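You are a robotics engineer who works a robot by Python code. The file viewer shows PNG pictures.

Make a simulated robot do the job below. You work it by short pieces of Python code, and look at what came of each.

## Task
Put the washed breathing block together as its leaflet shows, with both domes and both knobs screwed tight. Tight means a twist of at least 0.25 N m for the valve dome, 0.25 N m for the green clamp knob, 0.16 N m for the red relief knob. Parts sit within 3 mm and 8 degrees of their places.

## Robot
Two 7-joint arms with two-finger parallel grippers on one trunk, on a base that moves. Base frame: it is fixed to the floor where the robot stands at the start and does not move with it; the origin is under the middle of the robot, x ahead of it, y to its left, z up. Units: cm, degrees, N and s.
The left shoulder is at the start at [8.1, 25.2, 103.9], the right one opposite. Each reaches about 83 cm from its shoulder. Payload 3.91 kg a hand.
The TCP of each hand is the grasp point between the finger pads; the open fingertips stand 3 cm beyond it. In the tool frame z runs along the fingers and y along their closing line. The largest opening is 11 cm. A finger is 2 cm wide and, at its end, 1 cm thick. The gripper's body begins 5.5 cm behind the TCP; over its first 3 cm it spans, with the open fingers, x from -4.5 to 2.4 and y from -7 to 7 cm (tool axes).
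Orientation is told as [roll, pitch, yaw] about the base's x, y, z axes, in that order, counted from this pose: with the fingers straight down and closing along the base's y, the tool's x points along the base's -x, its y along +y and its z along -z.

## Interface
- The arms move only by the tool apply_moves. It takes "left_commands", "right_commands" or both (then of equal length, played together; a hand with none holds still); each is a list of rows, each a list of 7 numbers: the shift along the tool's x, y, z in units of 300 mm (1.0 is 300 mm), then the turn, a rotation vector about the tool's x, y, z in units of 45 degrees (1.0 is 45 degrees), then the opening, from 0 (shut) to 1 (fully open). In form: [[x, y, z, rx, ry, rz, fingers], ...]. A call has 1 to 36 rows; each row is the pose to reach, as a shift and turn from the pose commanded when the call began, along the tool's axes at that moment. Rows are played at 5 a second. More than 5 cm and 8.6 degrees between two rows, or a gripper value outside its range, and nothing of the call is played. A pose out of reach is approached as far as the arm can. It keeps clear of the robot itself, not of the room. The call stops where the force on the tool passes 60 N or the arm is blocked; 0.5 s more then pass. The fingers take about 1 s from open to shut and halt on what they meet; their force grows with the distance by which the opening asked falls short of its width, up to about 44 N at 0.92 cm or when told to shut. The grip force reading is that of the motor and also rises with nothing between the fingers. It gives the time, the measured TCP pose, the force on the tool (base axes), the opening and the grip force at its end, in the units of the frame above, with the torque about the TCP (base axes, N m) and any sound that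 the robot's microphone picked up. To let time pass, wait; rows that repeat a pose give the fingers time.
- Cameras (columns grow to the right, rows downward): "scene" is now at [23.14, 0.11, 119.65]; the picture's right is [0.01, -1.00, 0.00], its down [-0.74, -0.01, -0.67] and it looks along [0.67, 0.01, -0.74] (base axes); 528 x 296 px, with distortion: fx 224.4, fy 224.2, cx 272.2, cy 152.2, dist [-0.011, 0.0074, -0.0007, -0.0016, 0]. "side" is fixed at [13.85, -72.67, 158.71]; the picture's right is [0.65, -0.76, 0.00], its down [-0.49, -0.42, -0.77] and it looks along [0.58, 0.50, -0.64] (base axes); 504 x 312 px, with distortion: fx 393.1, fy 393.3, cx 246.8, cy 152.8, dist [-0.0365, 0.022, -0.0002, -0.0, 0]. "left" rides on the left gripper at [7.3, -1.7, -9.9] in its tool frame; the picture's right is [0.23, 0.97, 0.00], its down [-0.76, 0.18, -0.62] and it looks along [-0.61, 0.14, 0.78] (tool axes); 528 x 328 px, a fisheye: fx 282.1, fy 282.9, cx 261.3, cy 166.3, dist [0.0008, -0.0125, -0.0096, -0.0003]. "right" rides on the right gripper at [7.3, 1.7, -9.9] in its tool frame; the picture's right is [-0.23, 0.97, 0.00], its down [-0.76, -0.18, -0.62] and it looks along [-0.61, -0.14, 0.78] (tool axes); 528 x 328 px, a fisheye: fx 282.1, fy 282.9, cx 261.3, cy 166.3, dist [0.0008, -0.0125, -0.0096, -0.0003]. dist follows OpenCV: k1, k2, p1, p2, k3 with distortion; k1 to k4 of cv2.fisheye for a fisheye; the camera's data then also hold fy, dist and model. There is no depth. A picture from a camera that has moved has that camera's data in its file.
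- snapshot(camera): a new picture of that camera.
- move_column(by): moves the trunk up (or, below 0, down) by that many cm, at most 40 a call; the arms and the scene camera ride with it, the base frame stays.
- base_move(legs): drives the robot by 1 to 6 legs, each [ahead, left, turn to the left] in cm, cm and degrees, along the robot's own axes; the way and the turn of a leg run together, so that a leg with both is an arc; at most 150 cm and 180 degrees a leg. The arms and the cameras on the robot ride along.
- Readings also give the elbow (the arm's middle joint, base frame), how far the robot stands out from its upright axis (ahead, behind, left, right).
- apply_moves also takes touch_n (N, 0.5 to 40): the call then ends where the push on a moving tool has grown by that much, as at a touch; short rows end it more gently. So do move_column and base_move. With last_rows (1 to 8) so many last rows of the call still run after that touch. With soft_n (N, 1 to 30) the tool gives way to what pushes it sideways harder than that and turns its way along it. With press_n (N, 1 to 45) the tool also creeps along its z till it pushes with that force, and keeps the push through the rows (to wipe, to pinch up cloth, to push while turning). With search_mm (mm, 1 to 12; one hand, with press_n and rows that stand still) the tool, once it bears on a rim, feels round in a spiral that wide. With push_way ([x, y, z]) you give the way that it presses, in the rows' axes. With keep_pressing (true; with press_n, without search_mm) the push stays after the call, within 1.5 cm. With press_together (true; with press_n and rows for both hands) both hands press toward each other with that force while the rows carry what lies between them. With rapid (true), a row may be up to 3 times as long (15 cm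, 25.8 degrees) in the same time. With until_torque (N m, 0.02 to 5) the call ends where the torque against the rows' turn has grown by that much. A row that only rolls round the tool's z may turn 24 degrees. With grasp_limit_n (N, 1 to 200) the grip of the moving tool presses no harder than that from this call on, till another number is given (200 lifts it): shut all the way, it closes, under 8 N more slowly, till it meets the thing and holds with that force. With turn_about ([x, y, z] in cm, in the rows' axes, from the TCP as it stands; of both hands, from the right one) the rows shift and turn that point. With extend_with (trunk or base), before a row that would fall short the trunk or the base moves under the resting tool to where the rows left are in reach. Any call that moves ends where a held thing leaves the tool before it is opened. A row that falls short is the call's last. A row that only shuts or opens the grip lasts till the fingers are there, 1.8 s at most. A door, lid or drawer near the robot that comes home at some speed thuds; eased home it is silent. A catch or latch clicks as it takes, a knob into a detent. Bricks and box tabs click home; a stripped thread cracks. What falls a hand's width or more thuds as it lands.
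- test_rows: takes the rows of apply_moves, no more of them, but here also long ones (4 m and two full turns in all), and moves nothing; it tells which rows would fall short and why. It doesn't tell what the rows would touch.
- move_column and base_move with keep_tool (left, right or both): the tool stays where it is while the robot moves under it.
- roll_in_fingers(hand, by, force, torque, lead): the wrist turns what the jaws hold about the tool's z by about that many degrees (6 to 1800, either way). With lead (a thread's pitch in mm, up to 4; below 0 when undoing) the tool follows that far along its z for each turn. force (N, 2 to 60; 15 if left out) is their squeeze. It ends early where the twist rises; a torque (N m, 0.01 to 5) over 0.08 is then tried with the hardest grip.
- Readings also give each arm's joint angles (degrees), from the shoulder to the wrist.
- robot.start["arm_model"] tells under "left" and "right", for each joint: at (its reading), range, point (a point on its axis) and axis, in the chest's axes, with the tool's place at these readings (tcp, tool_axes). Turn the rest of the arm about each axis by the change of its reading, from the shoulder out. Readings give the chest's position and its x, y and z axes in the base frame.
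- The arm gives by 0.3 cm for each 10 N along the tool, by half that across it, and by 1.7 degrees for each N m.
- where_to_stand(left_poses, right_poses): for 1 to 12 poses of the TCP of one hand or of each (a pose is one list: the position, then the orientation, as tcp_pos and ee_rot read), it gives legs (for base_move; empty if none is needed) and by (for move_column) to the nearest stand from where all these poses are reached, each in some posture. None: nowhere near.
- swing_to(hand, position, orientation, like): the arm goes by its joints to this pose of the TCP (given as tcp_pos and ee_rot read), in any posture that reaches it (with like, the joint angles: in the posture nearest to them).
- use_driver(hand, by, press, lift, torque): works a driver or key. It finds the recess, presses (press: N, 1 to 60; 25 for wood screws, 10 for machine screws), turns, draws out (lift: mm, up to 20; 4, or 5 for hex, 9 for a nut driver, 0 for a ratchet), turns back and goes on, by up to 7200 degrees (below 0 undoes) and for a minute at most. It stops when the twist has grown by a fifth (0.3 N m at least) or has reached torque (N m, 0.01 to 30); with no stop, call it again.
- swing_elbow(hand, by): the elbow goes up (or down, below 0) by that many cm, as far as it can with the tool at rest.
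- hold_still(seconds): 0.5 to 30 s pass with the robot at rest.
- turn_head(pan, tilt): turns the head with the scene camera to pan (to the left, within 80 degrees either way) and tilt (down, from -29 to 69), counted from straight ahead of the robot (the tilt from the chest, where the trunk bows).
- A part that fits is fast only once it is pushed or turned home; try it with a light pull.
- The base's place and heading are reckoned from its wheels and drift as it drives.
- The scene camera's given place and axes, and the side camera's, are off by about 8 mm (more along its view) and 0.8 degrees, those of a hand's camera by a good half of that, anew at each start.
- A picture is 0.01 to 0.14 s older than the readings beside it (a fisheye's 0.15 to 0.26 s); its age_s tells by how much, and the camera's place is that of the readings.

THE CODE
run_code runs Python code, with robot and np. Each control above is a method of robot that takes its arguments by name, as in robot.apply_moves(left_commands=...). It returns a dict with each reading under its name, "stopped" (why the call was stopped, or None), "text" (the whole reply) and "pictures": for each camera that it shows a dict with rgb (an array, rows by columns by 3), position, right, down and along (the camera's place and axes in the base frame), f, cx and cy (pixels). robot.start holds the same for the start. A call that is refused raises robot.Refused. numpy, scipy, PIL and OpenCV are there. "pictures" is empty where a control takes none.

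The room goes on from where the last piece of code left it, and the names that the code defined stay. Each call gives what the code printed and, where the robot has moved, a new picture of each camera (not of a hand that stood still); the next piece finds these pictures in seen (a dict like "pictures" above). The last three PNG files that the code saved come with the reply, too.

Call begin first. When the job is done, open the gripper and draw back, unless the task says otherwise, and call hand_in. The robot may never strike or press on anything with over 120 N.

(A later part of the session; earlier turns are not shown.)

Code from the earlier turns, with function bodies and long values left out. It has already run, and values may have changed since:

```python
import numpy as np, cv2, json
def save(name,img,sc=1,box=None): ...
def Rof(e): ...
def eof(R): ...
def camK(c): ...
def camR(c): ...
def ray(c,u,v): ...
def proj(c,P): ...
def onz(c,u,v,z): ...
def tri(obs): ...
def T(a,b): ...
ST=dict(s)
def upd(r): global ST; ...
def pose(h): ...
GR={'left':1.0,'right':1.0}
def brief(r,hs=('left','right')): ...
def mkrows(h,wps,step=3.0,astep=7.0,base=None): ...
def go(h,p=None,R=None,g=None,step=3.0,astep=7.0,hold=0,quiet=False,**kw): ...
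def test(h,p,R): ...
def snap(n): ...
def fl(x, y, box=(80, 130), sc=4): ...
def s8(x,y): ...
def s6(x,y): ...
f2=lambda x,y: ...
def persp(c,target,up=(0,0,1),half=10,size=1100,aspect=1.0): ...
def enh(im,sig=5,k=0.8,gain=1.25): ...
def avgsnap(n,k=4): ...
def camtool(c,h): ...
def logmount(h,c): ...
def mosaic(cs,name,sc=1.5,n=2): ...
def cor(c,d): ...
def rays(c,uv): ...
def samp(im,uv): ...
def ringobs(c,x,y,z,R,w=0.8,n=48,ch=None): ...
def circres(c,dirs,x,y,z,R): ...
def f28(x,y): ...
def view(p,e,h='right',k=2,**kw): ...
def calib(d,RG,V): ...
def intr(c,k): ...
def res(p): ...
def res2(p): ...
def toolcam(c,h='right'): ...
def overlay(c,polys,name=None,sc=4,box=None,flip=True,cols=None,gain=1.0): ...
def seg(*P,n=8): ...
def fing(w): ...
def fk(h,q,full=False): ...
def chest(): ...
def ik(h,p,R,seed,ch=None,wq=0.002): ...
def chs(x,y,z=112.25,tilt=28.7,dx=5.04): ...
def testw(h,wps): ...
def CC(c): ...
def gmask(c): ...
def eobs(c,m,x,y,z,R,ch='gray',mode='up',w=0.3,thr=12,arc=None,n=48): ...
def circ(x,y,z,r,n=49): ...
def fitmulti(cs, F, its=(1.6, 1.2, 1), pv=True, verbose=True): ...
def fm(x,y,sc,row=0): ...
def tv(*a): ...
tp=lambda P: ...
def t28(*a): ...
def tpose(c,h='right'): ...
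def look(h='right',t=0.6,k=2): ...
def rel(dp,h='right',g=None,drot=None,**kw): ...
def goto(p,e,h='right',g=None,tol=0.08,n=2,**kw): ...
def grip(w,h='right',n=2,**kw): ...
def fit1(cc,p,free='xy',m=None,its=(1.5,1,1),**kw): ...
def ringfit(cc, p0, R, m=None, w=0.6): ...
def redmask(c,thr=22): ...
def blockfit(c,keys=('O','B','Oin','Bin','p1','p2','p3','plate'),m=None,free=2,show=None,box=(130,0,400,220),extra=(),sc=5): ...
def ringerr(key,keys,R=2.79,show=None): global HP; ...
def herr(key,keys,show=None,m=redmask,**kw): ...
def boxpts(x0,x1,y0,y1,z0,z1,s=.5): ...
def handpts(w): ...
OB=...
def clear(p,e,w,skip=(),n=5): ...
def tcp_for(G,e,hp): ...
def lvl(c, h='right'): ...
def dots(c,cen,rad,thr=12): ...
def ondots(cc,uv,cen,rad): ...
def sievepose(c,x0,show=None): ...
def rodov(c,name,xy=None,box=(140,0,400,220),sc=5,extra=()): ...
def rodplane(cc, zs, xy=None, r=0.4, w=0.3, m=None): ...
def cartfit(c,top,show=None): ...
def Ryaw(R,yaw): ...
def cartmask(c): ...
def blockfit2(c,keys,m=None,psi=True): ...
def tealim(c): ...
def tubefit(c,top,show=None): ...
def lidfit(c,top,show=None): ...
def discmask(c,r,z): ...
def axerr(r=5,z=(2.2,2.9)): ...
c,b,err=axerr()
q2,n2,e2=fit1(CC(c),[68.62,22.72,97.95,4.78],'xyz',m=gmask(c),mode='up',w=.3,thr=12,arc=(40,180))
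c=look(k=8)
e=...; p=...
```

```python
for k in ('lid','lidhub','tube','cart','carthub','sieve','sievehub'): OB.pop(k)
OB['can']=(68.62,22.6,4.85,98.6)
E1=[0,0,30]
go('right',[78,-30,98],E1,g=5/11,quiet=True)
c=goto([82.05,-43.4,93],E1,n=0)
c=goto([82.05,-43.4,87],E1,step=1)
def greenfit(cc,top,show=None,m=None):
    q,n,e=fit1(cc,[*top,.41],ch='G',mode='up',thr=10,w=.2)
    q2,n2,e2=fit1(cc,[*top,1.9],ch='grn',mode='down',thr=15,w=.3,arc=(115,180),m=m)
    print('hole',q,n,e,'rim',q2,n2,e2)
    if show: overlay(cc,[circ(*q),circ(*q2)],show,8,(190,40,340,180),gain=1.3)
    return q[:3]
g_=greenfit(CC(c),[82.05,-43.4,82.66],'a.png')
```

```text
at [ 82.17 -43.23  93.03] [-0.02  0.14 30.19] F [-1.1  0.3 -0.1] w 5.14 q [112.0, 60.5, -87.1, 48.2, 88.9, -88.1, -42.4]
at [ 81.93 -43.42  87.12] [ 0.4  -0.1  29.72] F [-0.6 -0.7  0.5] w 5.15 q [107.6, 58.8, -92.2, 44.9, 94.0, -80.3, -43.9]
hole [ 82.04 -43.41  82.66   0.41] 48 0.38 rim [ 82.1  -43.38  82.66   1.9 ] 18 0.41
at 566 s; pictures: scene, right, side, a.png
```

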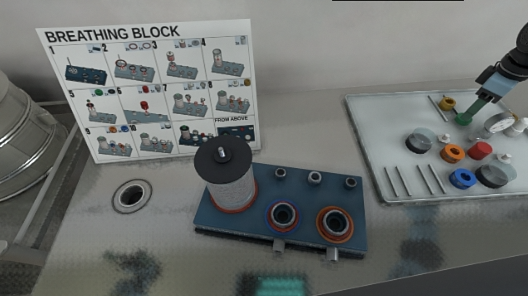

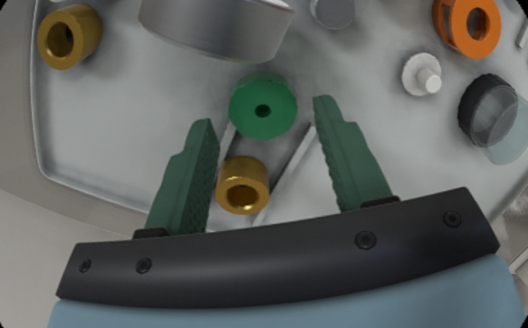

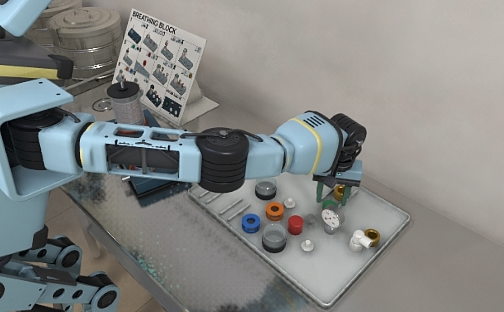

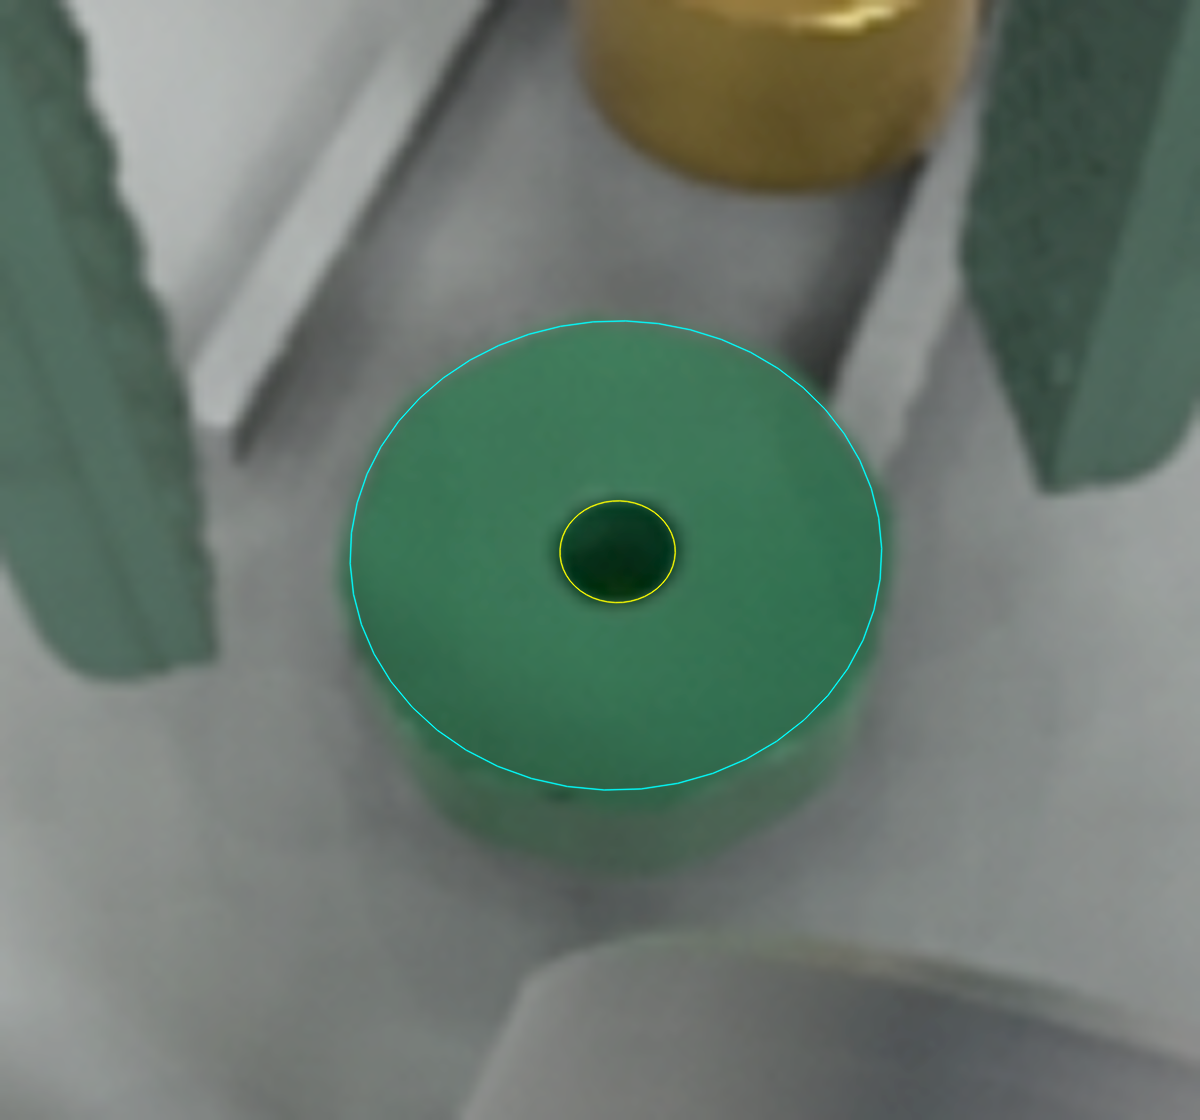

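```python
c=goto([g_[0],g_[1],84.4],E1,step=.5,touch_n=3)
t=greenfit(lvl(c),g_-c['tcp']);assert np.hypot(*t[:2])<.3
r=grip(0,grasp_limit_n=15)
r=rel([0,0,2],step=.5)
c=look(k=4);print(c['F'],eof(c['R']));t=greenfit(lvl(c),t,'a.png');GT=c['R'].T@t;print(GT)
```

```text
at [ 81.98 -43.34  84.42] [-0.04  0.02 30.24] F [ 0.3  0.4 -0.5] w 5.29 q [104.2, 57.7, -91.6, 43.5, 94.1, -77.2, -44.7]
hole [ 0.14 -0.03 -1.76  0.41] 48 0.56 rim [ 0.22  0.   -1.76  1.9 ] 18 0.39
right pos [82.1, -43.35, 84.55] rot [-0.2, -0.1, 30.2] F [-1.4, 0.0, -0.3] T [-0.01, 0.0, 0.0] w 3.91 gf 12.6 q [104.2, 57.7, -91.6, 43.5, 94.1, -77.2, -44.8]
t 569.9 stopped None ["right joints allow a turn about the tool's z of: [210.0, -120.0]"]
right pos [82.29, -43.28, 86.53] rot [0.0, 0.0, 30.3] F [-0.6, 0.2, -0.5] T [-0.04, 0.01, 0.04] w 3.91 gf 11.9 q [106.4, 58.5, -91.0, 44.8, 93.0, -79.6, -44.1]
t 571.0 stopped None ["right joints allow a turn about the tool's z of: [210.0, -120.0]"]
[ 0.3 -0.7  0.9] [-0.15  0.06 30.21]
hole [ 0.1   0.05 -1.76  0.41] 48 0.52 rim [ 0.16  0.08 -1.76  1.9 ] 18 0.41
[-0.11 -0.    1.76]
at 572 s; pictures: scene, right, side, a.png
```

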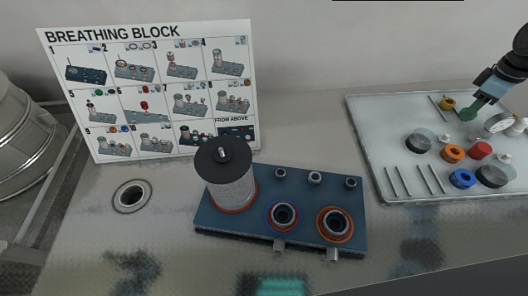

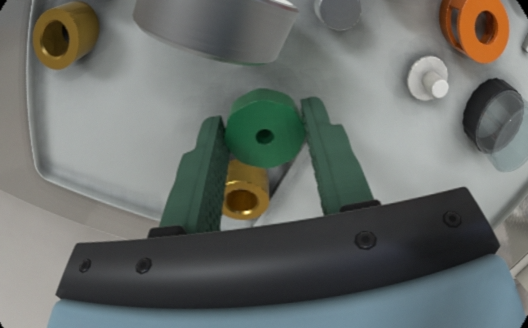

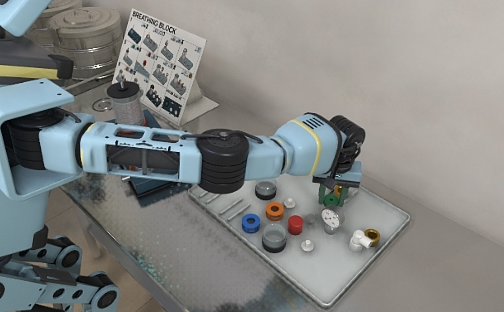

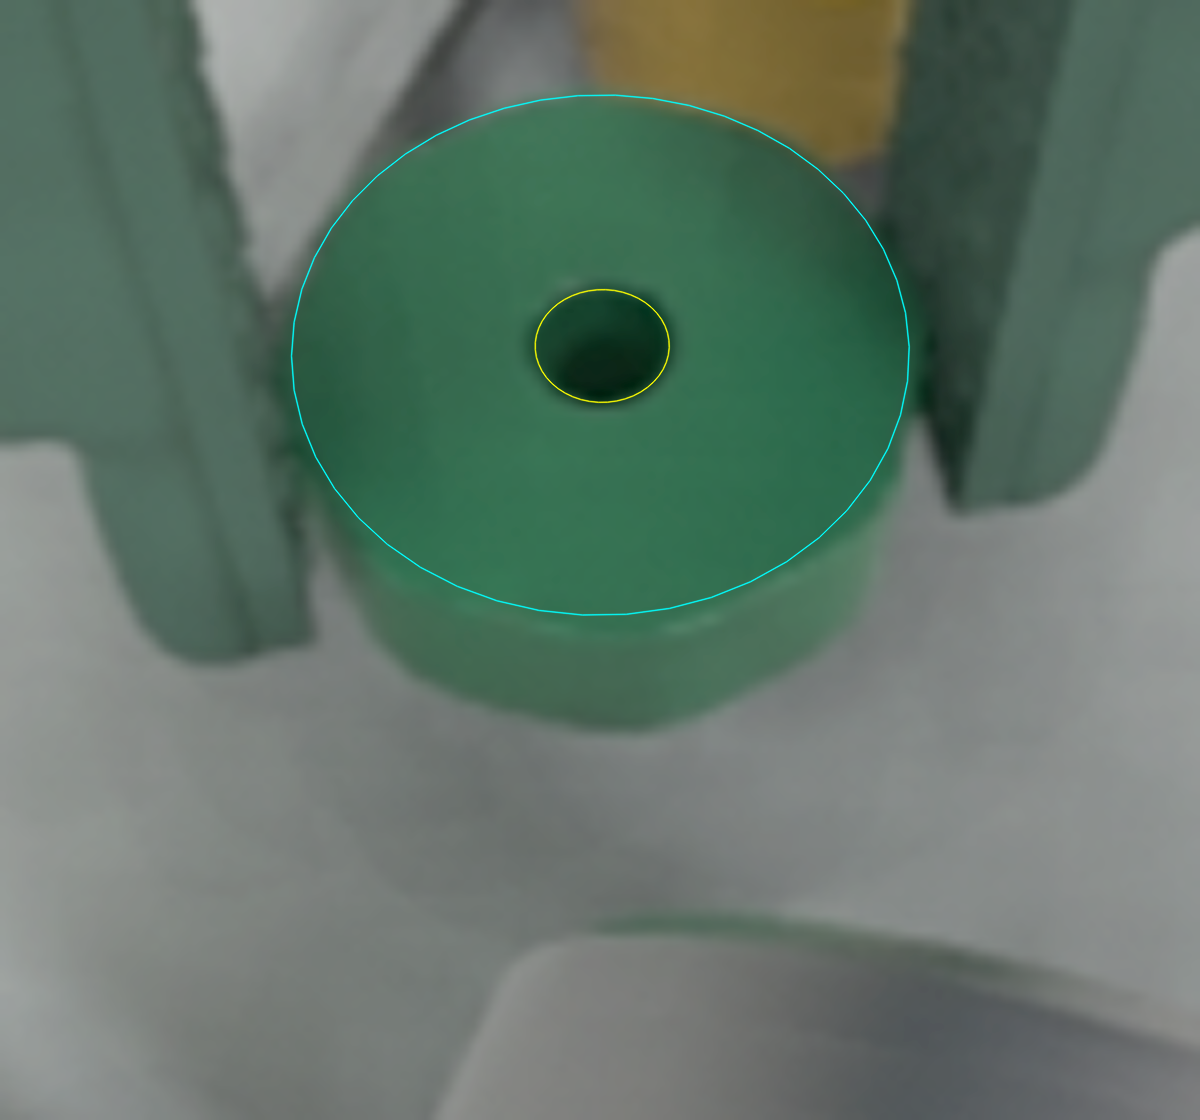

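```python
HP=GT+[0,0,2.16];E2=[0,0,90]
rel([0,0,10],step=1.5,quiet=True)
go('right',[76,-15,104],[0,0,60],step=2.5,quiet=True);go('right',[70,8,109],E2,step=2.5,quiet=True)
c=goto(tcp_for([68.62,22.7,104.8],E2,HP),E2,step=2,n=0)
def knobmask(c,r=2.15,z=(1.7,3.95)): return discmask(c,r,z)
def lidref(c,p0=(68.62,22.7,98.05),free='xy'):
    q,n,e=fit1(CC(c),[*p0,4.78],free,m=np.maximum(gmask(c),knobmask(c)),mode='up',w=.3,thr=10,ch='G');print('lid',q,n,e);return q
q=lidref(c);q3=lidref(c,free='xyz')
overlay(CC(c),[circ(*q),circ(q[0],q[1],100.3,.3),circ(q[0],q[1],98.55,1.4)],'a.png',8,(180,0,350,150),gain=1.6)
```

```text
at [ 68.55  22.27 108.6 ] [ 0.19 -0.27 90.14] F [ 1.4  0.1 -0.7] w 3.91 q [125.7, 7.4, -76.9, 96.8, 101.2, -102.6, 1.7]
lid [68.53 22.59 98.05  4.78] 31 0.35
lid [68.52 22.58 98.15  4.78] 31 0.28
at 581 s; pictures: scene, right, side, a.png
```

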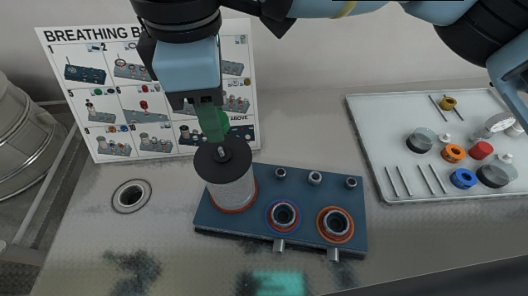

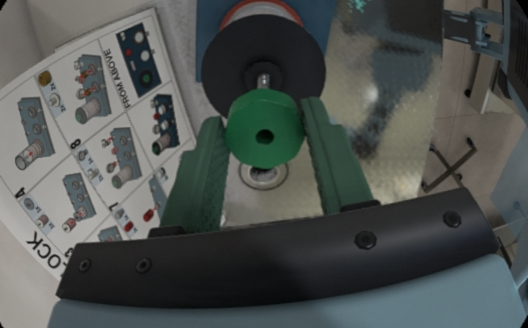

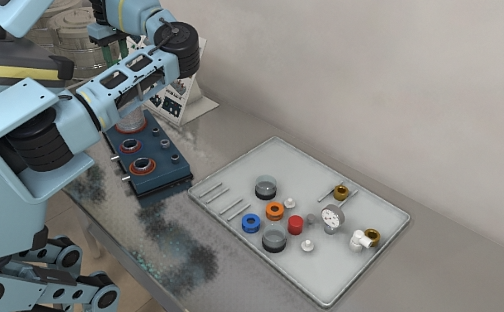

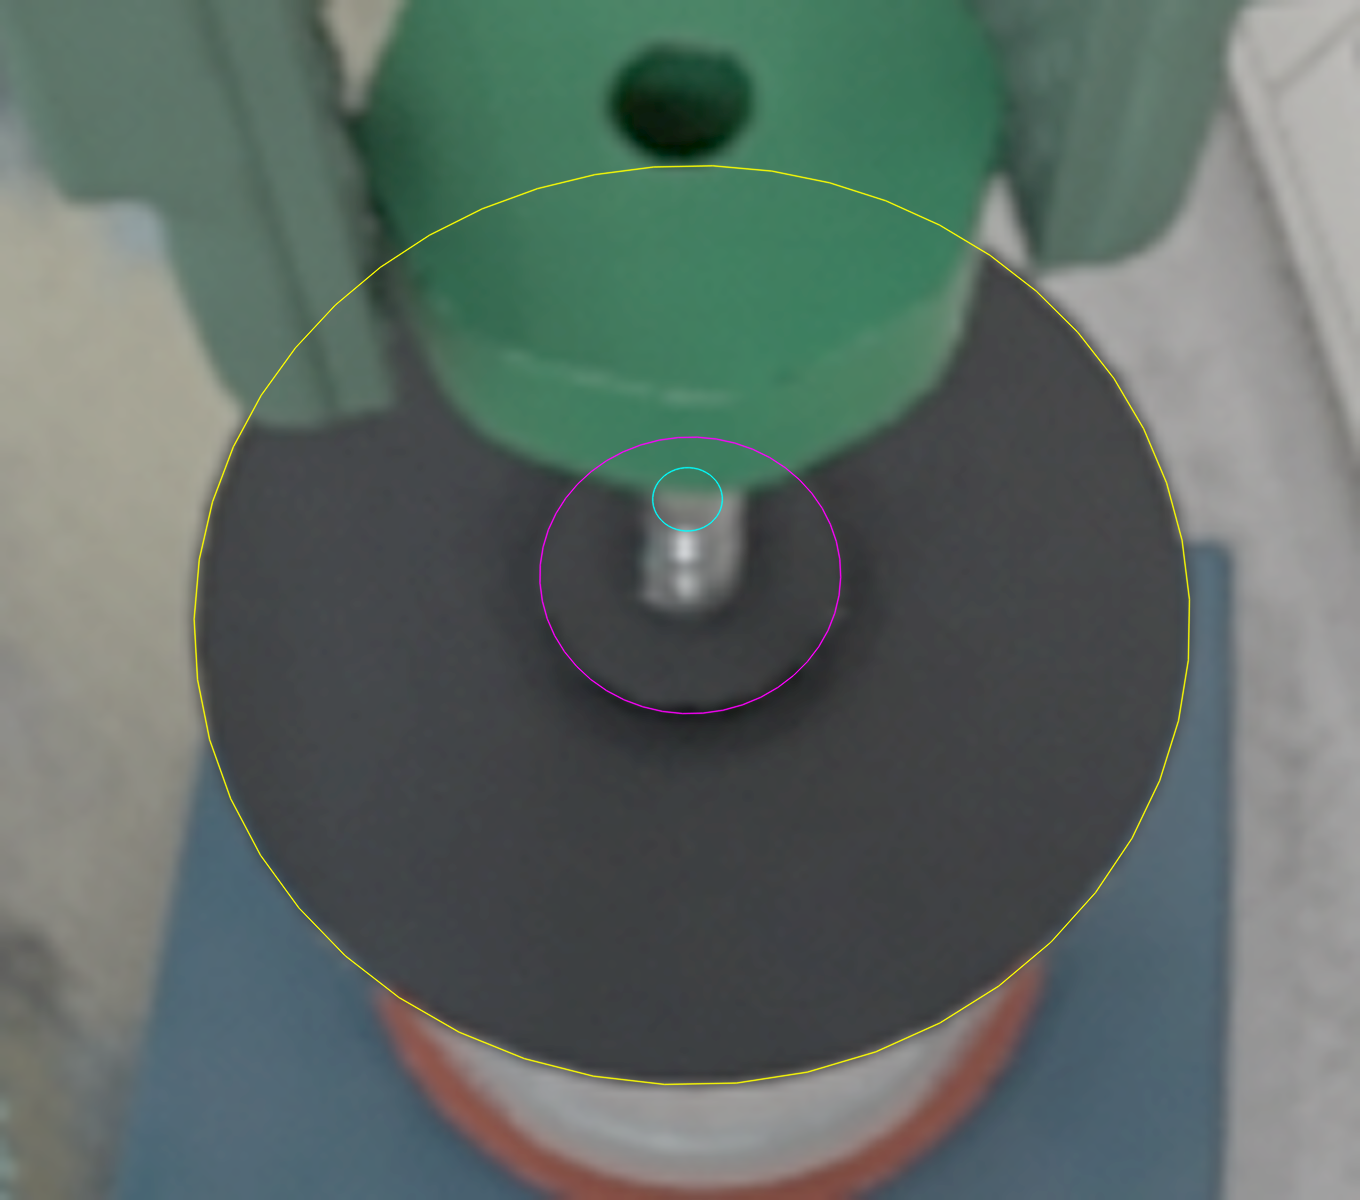

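```python
off=np.array([.03,.04])
b=c['tcp']+c['R']@HP
rel([*(q[:2]+off-b[:2]),101-b[2]],step=.7,quiet=True)
def kerr():
    c=look(k=3);b=c['tcp']+c['R']@HP;q=lidref(c);err=q[:2]+off-b[:2];print('b',b,'err',err,'F',c['F'],c['T'],eof(c['R']));return c,b,err
for i in range(4):
    c,b,err=kerr()
    if np.hypot(*err)<.08: break
    rel([*(err*.6),0],hold=1,quiet=True)
r=rel([0,0,98.5-b[2]],step=.08,touch_n=3)
c,b,err=kerr();t=greenfit(lvl(c),c['R']@GT,'a.png');print(c['R'].T@t)
```

```text
lid [68.52 22.62 98.05  4.78] 29 0.73
b [ 68.65  22.71 100.96] err [-0.1  -0.05] F [0.  0.1 0.2] [ 0.01 -0.03  0.01] [ 0.17 -0.15 90.19]
lid [68.48 22.58 98.05  4.78] 29 0.8
b [ 68.67  22.71 101.01] err [-0.15 -0.09] F [-0.3 -0.1 -0.8] [ 0.   -0.01  0.02] [ 0.1  -0.18 90.18]
lid [68.56 22.54 98.05  4.78] 29 0.75
b [ 68.64  22.58 101.12] err [-0.04  0.  ] F [-0.6  0.8  0.6] [ 0.02  0.02 -0.01] [ 0.04 -0.23 90.09]
right pos [68.66, 22.65, 103.37] rot [0.1, -0.3, 90.2] F [1.0, 1.1, -0.8] T [0.01, -0.01, 0.01] w 3.91 gf 11.8 q [125.5, 8.6, -86.8, 99.5, 100.2, -92.7, 1.5]
t 590.5 stopped stopped in row 22 (right hand): the force on the tool changed by as much as was asked; the commanded pose now lies on the row's line, as far along as the tool got ["right joints allow a turn about the tool's z of: [190.0, -170.0]", "stopped in row 22 (right hand): the force on the tool changed by as much as was asked; the commanded pose now lies on the row's line, as far along as the tool got"]
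lid [68.55 22.65 98.05  4.78] 29 0.77
b [68.59 22.73 99.47] err [-0.01 -0.04] F [ 0.2  1.1 -0.6] [0.05 0.   0.  ] [ 0.21 -0.31 90.23]
hole [-0.02  0.14 -1.76  0.41] 48 0.61 rim [-0.02  0.21 -1.76  1.9 ] 18 0.56
[-0.13  0.01  1.76]
at 591 s; pictures: scene, right, side, a.png
```

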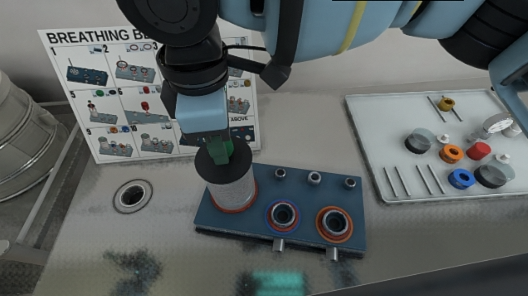

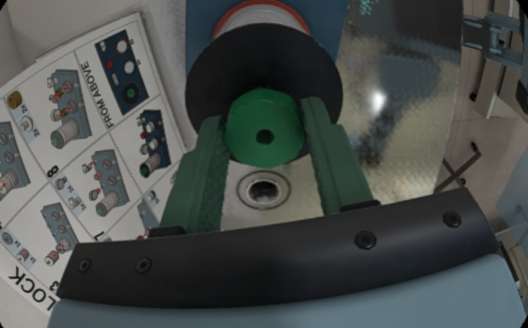

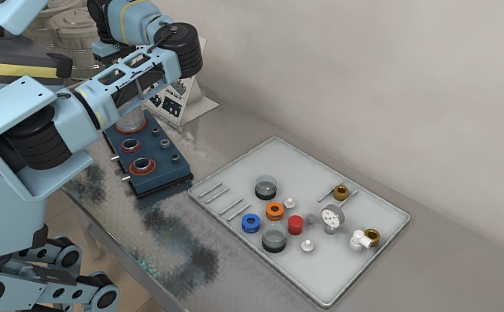

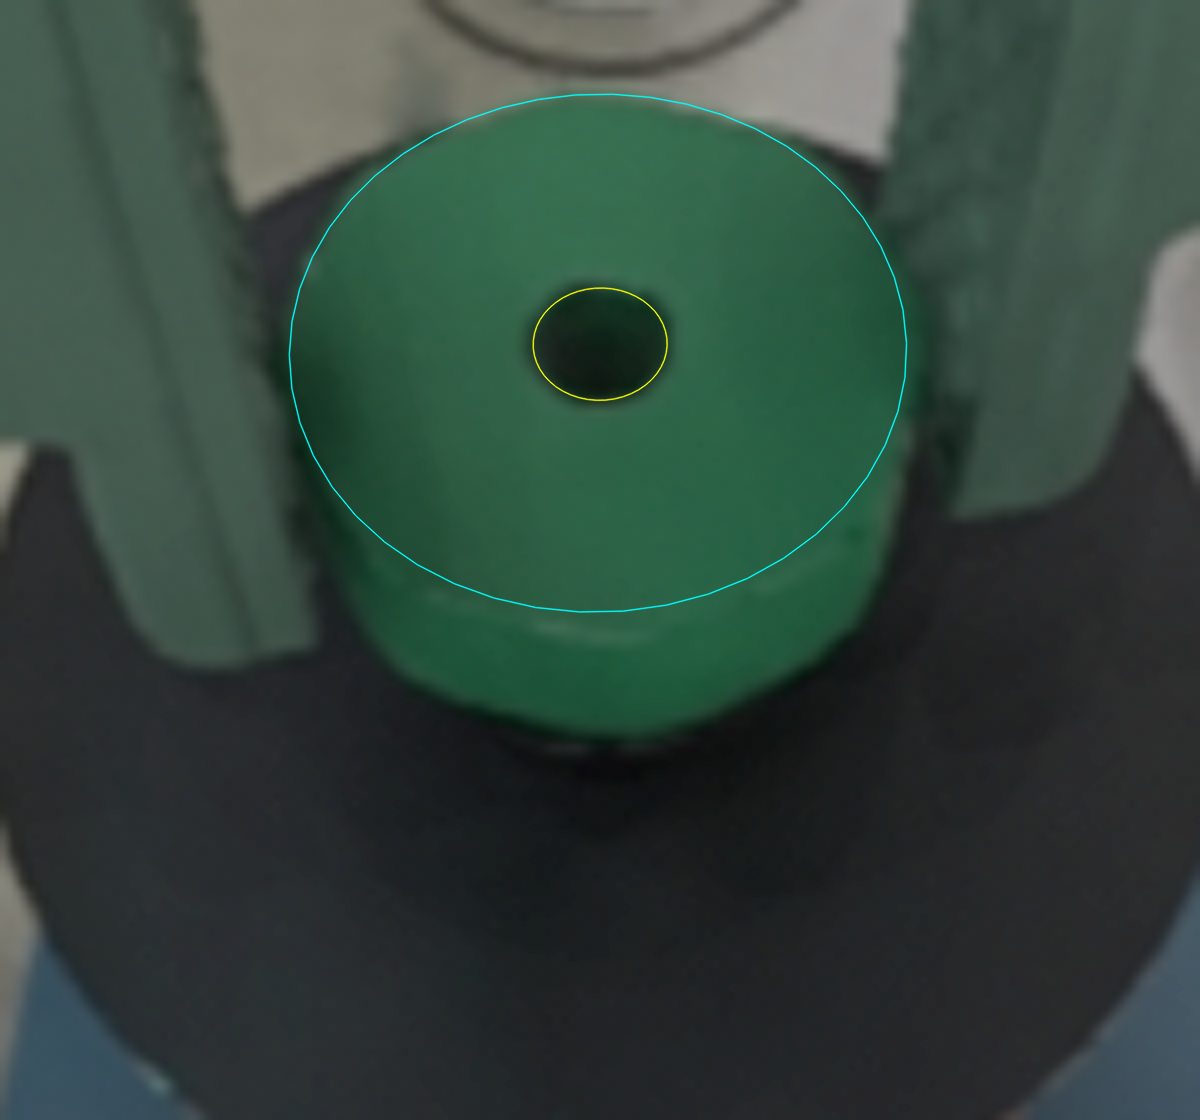

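```python
def twist(deg,st=8,h='right',dz=0,about=None,hold=0,quiet=False,**kw):
    n=int(np.ceil(abs(deg)/st));rows=[[0,0,dz*i/n/30,0,0,deg*i/n/45,GR[h]] for i in range(1,n+1)];rows+=[rows[-1]]*hold
    if about is not None: kw['turn_about']=[float(a) for a in about]
    r=upd(robot.apply_moves(**{h+'_commands':[[float(a) for a in x] for x in rows]},**kw))
    if not quiet: brief(r,(h,))
    return r
r=twist(170,st=6,about=[-.12,0,0],press_n=4,until_torque=.15)
c=look();b=c['tcp']+c['R']@HP;print(b,c['F'],c['T'],eof(c['R']));t=greenfit(lvl(c),c['R']@GT,'a.png');print(c['R'].T@t)
```

```text
right pos [68.65, 22.83, 102.92] rot [0.0, 0.5, -79.9] F [1.7, 3.1, 5.2] T [0.04, -0.01, 0.02] w 3.91 gf 11.9 q [130.3, 8.3, -92.7, 99.5, 103.9, -86.7, 170.6]
t 597.3 stopped None ["right joints allow a turn about the tool's z of: [0.0, -340.0]"]
[68.63 22.64 98.92] [0.1 2.7 2.9] [ 0.09 -0.06  0.06] [  0.01   0.03 -80.22]
hole [ 0.02 -0.18 -1.76  0.41] 48 0.63 rim [ 0.03 -0.28 -1.76  1.9 ] 17 0.5
[-0.18 -0.01  1.76]
at 598 s; pictures: scene, right, side, a.png
```

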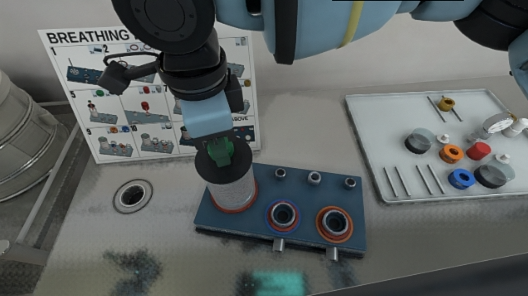

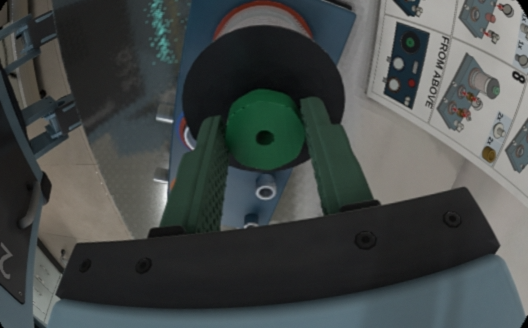

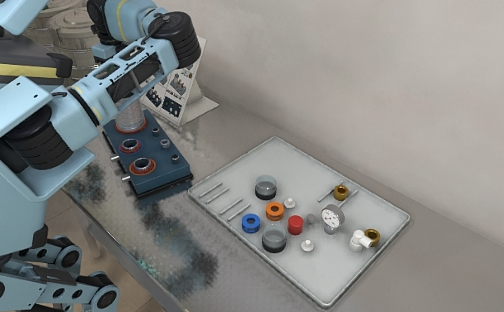

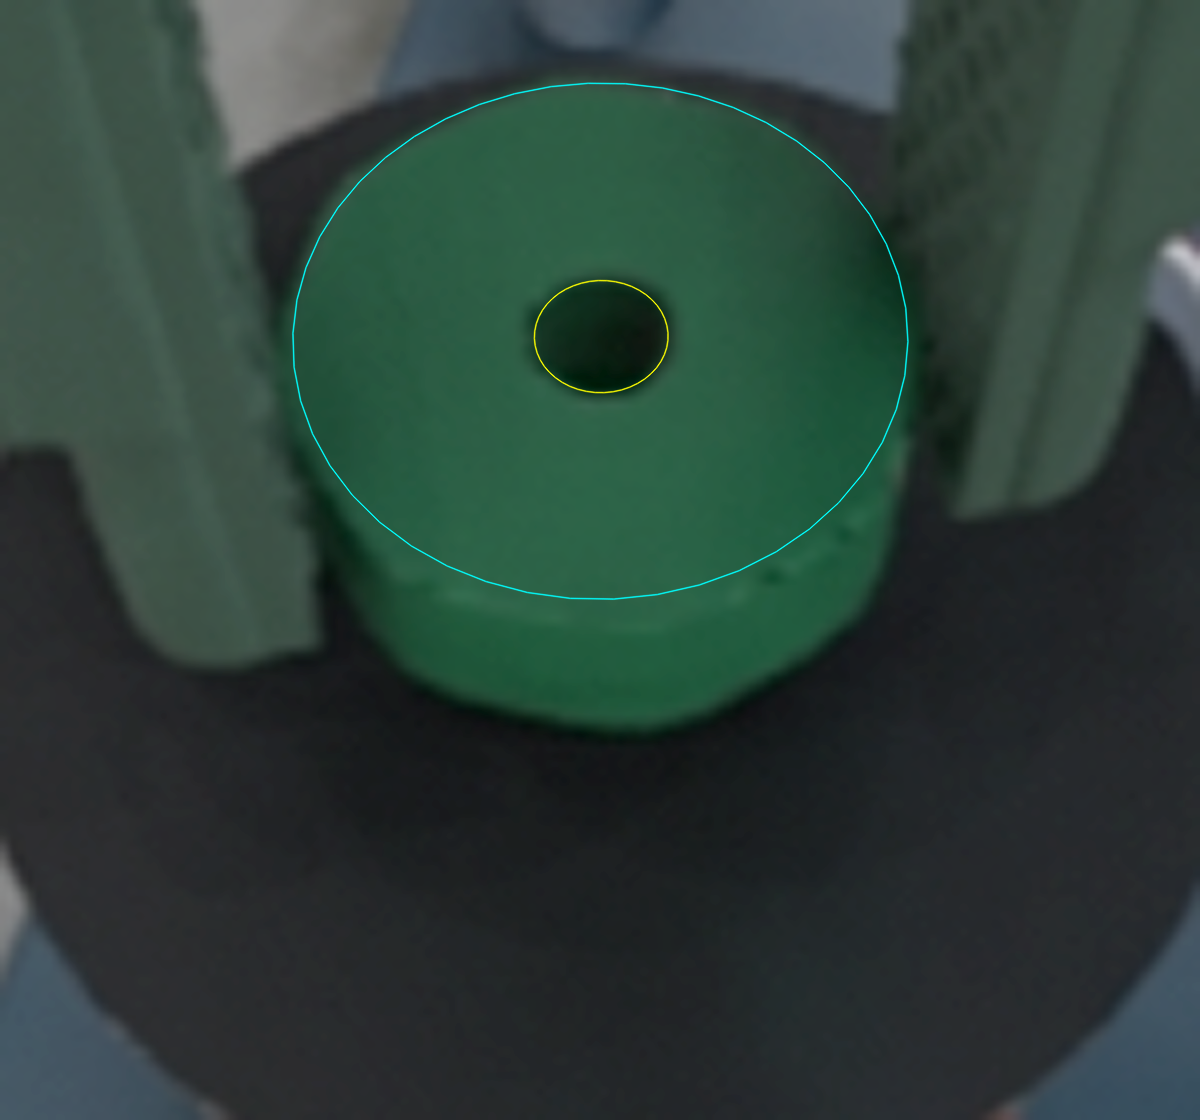

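```python
grip(5.0)
r=twist(-225,st=15,quiet=True)
c=look();t=greenfit(lvl(c),[0,0,-1.7],'a.png');print(c['tcp'],eof(c['R']),t+c['tcp'])
q=lidref(c);print('lid centre',q[:2]+0.04*(c['R']@[-1,0,0])[:2])
```

```text
right pos [68.65, 22.85, 102.93] rot [0.0, 0.1, -80.3] F [1.3, 0.3, -0.2] T [0.01, -0.01, -0.03] w 5.01 gf 0.0 q [130.4, 8.0, -92.8, 99.3, 104.0, -86.9, 170.9]
t 599.1 stopped None ["right joints allow a turn about the tool's z of: [0.0, -340.0]"]
hole [-0.11  0.14 -1.7   0.41] 48 0.72 rim [-0.21  0.23 -1.7   1.9 ] 17 0.58
[ 68.56  22.69 102.6 ] [  0.18  -0.14 145.02] [ 68.45  22.83 100.9 ]
lid [68.62 22.61 98.05  4.78] 26 0.48
lid centre [68.58 22.63]
at 603 s; pictures: scene, right, side, a.png
```

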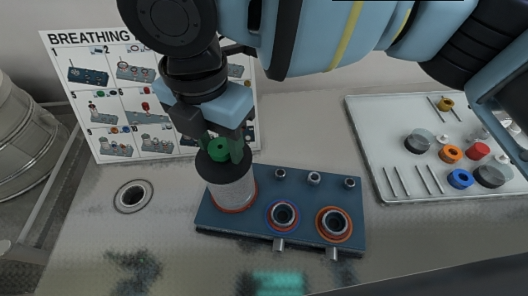

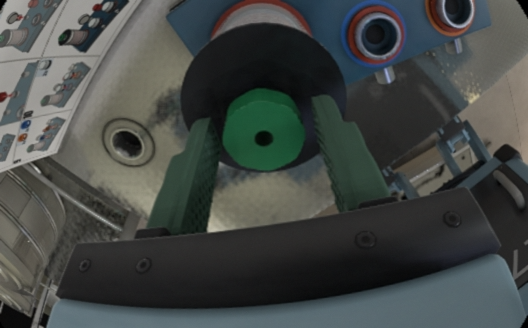

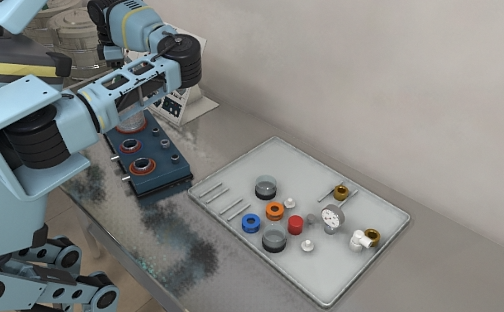

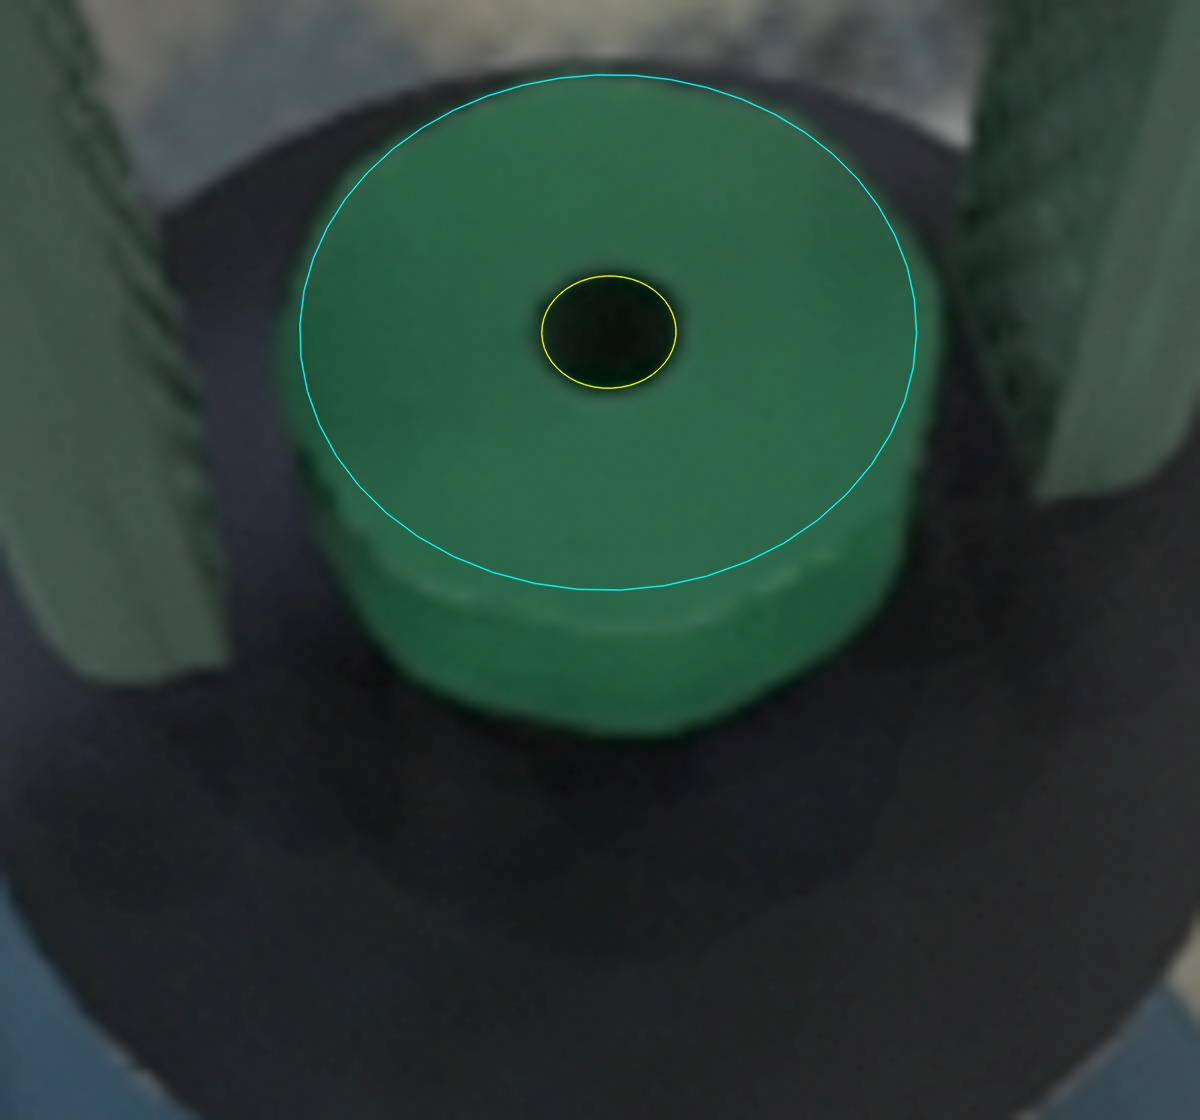

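```python
def knobz(c,xy):
    # height of the knob's top from its hole, the axis being known
    cc=CC(c);q,n,e=fit1(cc,[*xy,c['tcp'][2]-1.4,.44],'xy',ch='G',mode='up',thr=8,w=.3);o=np.array(cc['position']);d=q[:3]-o
    t=np.dot(xy-o[:2],d[:2])/np.dot(d[:2],d[:2]);return (o+d*t)
ax=q[:2]+0.04*(c['R']@[-1,0,0])[:2];print(knobz(c,ax))
rel([*(ax-c['tcp'][:2]),0.2],hold=1,quiet=True)
grip(0,grasp_limit_n=15)
r=twist(210,st=6,press_n=3,until_torque=.12)
c=look();q=lidref(c);ax=q[:2]+0.04*(c['R']@[-1,0,0])[:2];print(c['tcp'],c['F'],c['T'],eof(c['R']),knobz(c,ax))
```

```text
[ 68.62  22.66 101.27]
right pos [68.68, 22.71, 102.86] rot [0.1, -0.2, 145.0] F [-0.7, -0.3, 0.3] T [-0.02, 0.0, 0.03] w 3.85 gf 12.6 q [119.9, 7.7, -82.4, 99.2, 95.7, -97.4, -52.7]
t 605.4 stopped None ["right joints allow a turn about the tool's z of: [240.0, -120.0]"]
right pos [68.6, 22.64, 102.64] rot [0.1, 0.1, -65.1] F [1.5, 1.0, 3.0] T [0.03, -0.19, 0.02] w 3.83 gf 12.7 q [121.7, 8.1, -84.4, 99.6, 96.9, -95.2, 157.4]
t 612.9 stopped None ["right joints allow a turn about the tool's z of: [10.0, -330.0]"]
lid [68.67 22.76 98.05  4.78] 24 0.45
[ 68.71  22.68 102.76] [3.2 0.  3.8] [-0.02 -0.09  0.02] [  0.18   0.04 -65.12] [ 68.71  22.73 101.2 ]
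at 613 s; pictures: scene, right, side
```

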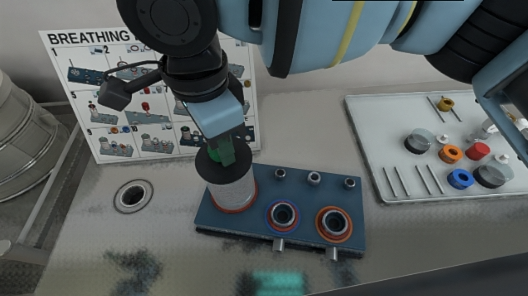

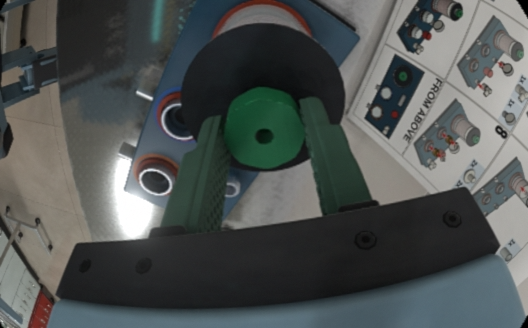

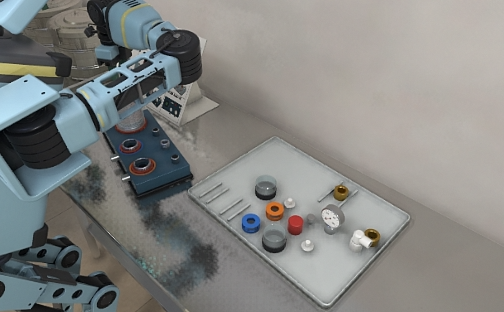

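```python
def qgrip(w,h='right',n=2,**kw):
    rows=[[0,0,0,0,0,0,float(np.clip(w/11,0,1))]]*n;r=upd(robot.apply_moves(**{h+'_commands':rows},**kw));GR[h]=rows[0][6];return r
def extra(r): return [l for l in r['text'].split('\n') if not l.startswith(('left','right_','right joints','clock','trunk travel','robot x','stands out','chest ','head pan'))]
for k in range(4):
    qgrip(5.0);twist(eof(pose('right')[1])[2]-160,st=20,quiet=True)
    c=look();q=lidref(c);ax=q[:2]+0.04*(c['R']@[-1,0,0])[:2];kz=knobz(c,ax)
    rel([*((ax-c['tcp'][:2])*.7),float(np.clip(kz[2]+1.6-c['tcp'][2],-.3,.3))],hold=1,quiet=True)
    qgrip(0,grasp_limit_n=15)
    r=twist(216,st=6,press_n=3,until_torque=.12,quiet=True)
    print('knob before',kz,'end',r['right_tcp_pos'],r['right_ee_rot'],r['right_wrist_force'],r['right_ft_torque'],r['right_gripper_width'],extra(r))
    if r['stopped']: break
```

```text
lid [68.61 22.66 98.05  4.78] 29 0.66
knob before [ 68.6   22.72 101.22] end [68.59, 22.64, 102.67] [0.2, 0.6, -55.7] [0.7, 3.5, 2.0] [0.02, -0.07, 0.08] 3.93 []
lid [68.67 22.66 98.05  4.78] 29 0.6
knob before [ 68.65  22.7  101.12] end [68.65, 22.58, 102.64] [0.0, 0.1, -56.2] [0.8, -0.4, 3.3] [0.06, 0.02, 0.03] 3.91 []
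lid [68.67 22.64 98.05  4.78] 33 0.58
knob before [ 68.66  22.7  101.03] end [68.74, 22.68, 102.53] [0.1, 0.3, -55.5] [-1.6, 3.7, 2.4] [0.04, -0.01, 0.06] 3.89 []
lid [68.66 22.53 98.05  4.78] 35 0.5
knob before [ 68.65  22.58 100.9 ] end [68.73, 22.63, 102.53] [0.3, 0.1, -56.3] [2.2, 3.3, 2.8] [-0.02, 0.01, 0.02] 3.84 []
at 669 s; pictures: scene, right, side
```

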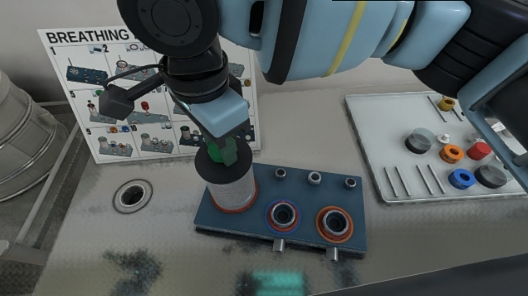

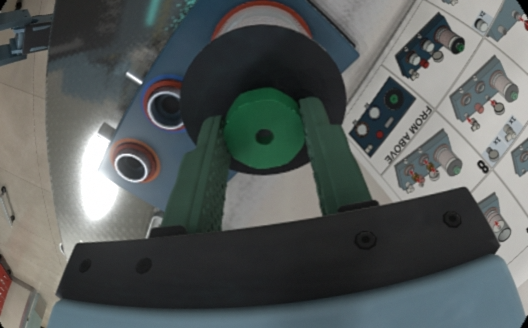

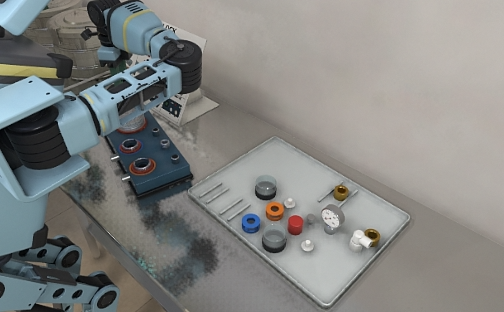

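```python
for k in range(4):
    qgrip(5.0);twist(eof(pose('right')[1])[2]-160,st=20,quiet=True)
    c=look();q=lidref(c);ax=q[:2]+0.04*(c['R']@[-1,0,0])[:2];kz=knobz(c,ax)
    rel([*((ax-c['tcp'][:2])*.7),float(np.clip(kz[2]+1.6-c['tcp'][2],-.3,.3))],hold=1,quiet=True)
    qgrip(0,grasp_limit_n=15)
    r=twist(144,st=4,press_n=3,until_torque=.11,quiet=True)
    print('knob before',kz,'end',r['right_tcp_pos'],r['right_ee_rot'],r['right_wrist_force'],r['right_ft_torque'],r['right_gripper_width'],extra(r))
    if r['stopped']: break
```

```text
lid [68.64 22.68 98.05  4.78] 34 0.61
knob before [ 68.62  22.72 100.89] end [68.62, 22.73, 102.24] [0.2, -0.1, 16.1] [-2.2, 2.9, 1.5] [-0.07, 0.0, 0.05] 3.84 []
lid [68.59 22.54 98.05  4.78] 35 0.67
knob before [ 68.58  22.6  100.84] end [68.67, 22.7, 102.37] [-0.1, -0.2, 111.1] [1.0, 1.1, 0.3] [0.04, 0.01, -0.03] 3.84 ['stopped in row 13 (right hand): the torque grew by the amount asked; the commanded pose is now the measured one']
at 694 s; pictures: scene, right, side
```

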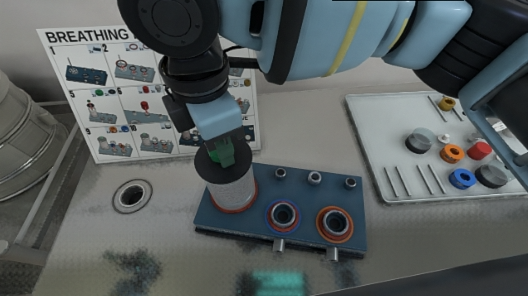

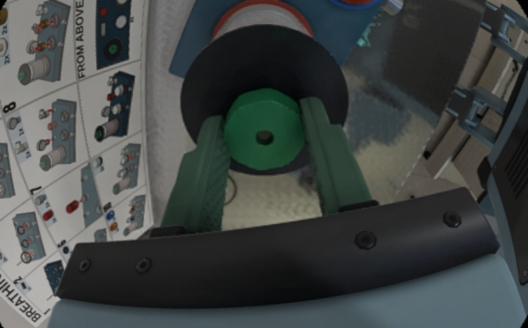

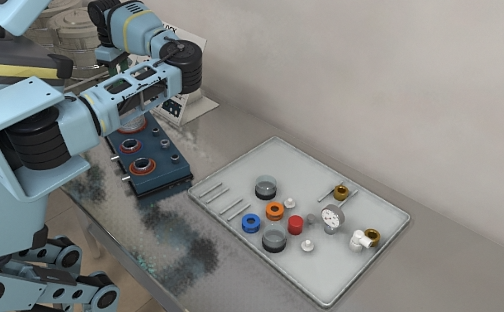

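```python
def tq(n=3,h='right'):
    T=[];Fs=[]
    for i in range(n):
        r=upd(robot.hold_still(seconds=.5));T.append(r[h+'_ft_torque']);Fs.append(r[h+'_wrist_force'])
    return np.mean(T,0),np.mean(Fs,0)
def tighten(target,step=3,maxn=20,small=1.5,about=None):
    last=0
    for i in range(maxn):
        r=twist(step if last<target*.6 else small,st=1,quiet=True,about=about);T,Fm=tq();last=T[2]
        print(i,'yaw',ST['right_ee_rot'][2],'T',T,'F',Fm,'w',ST['right_gripper_width'],extra(r))
        if last>=target or r['stopped'] or extra(r): break
qgrip(0,grasp_limit_n=40);print(tq())
tighten(.31,maxn=12)
```

```text
(array([ 0.01, -0.01,  0.01]), array([ 0.57, -0.1 , -0.2 ]))
0 yaw 108.2 T [-0.    0.    0.01] F [ 0.2  -0.07  0.17] w 3.8 []
1 yaw 104.9 T [-0.02  0.01  0.07] F [ 0.03 -0.33  2.6 ] w 3.8 []
2 yaw 102.0 T [0.01 0.03 0.06] F [ 1.7  -2.67  2.6 ] w 3.8 []
3 yaw 99.2 T [-0.03  0.03  0.07] F [-0.03 -0.27  0.03] w 3.8 []
4 yaw 96.1 T [0.01 0.   0.08] F [ 0.07 -0.2   0.27] w 3.8 []
5 yaw 92.8 T [-0.01  0.01  0.09] F [3.3  0.3  0.27] w 3.8 []
6 yaw 90.0 T [-0.01 -0.03  0.09] F [-0.03 -0.2   0.17] w 3.8 []
7 yaw 87.2 T [ 0.01 -0.02  0.07] F [-0.07 -0.37 -0.13] w 3.8 []
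8 yaw 84.1 T [0.01 0.01 0.08] F [ 2.33 -0.53  0.2 ] w 3.8 []
9 yaw 81.2 T [-0.02 -0.    0.09] F [ 2.93 -0.5  -0.27] w 3.8 []
10 yaw 78.3 T [-0.01  0.    0.08] F [-0.37 -0.6  -0.07] w 3.8 []
11 yaw 75.3 T [ 0.   -0.01  0.08] F [-0.2  -0.23 -0.33] w 3.8 []
at 725 s; pictures: scene, right, side
```

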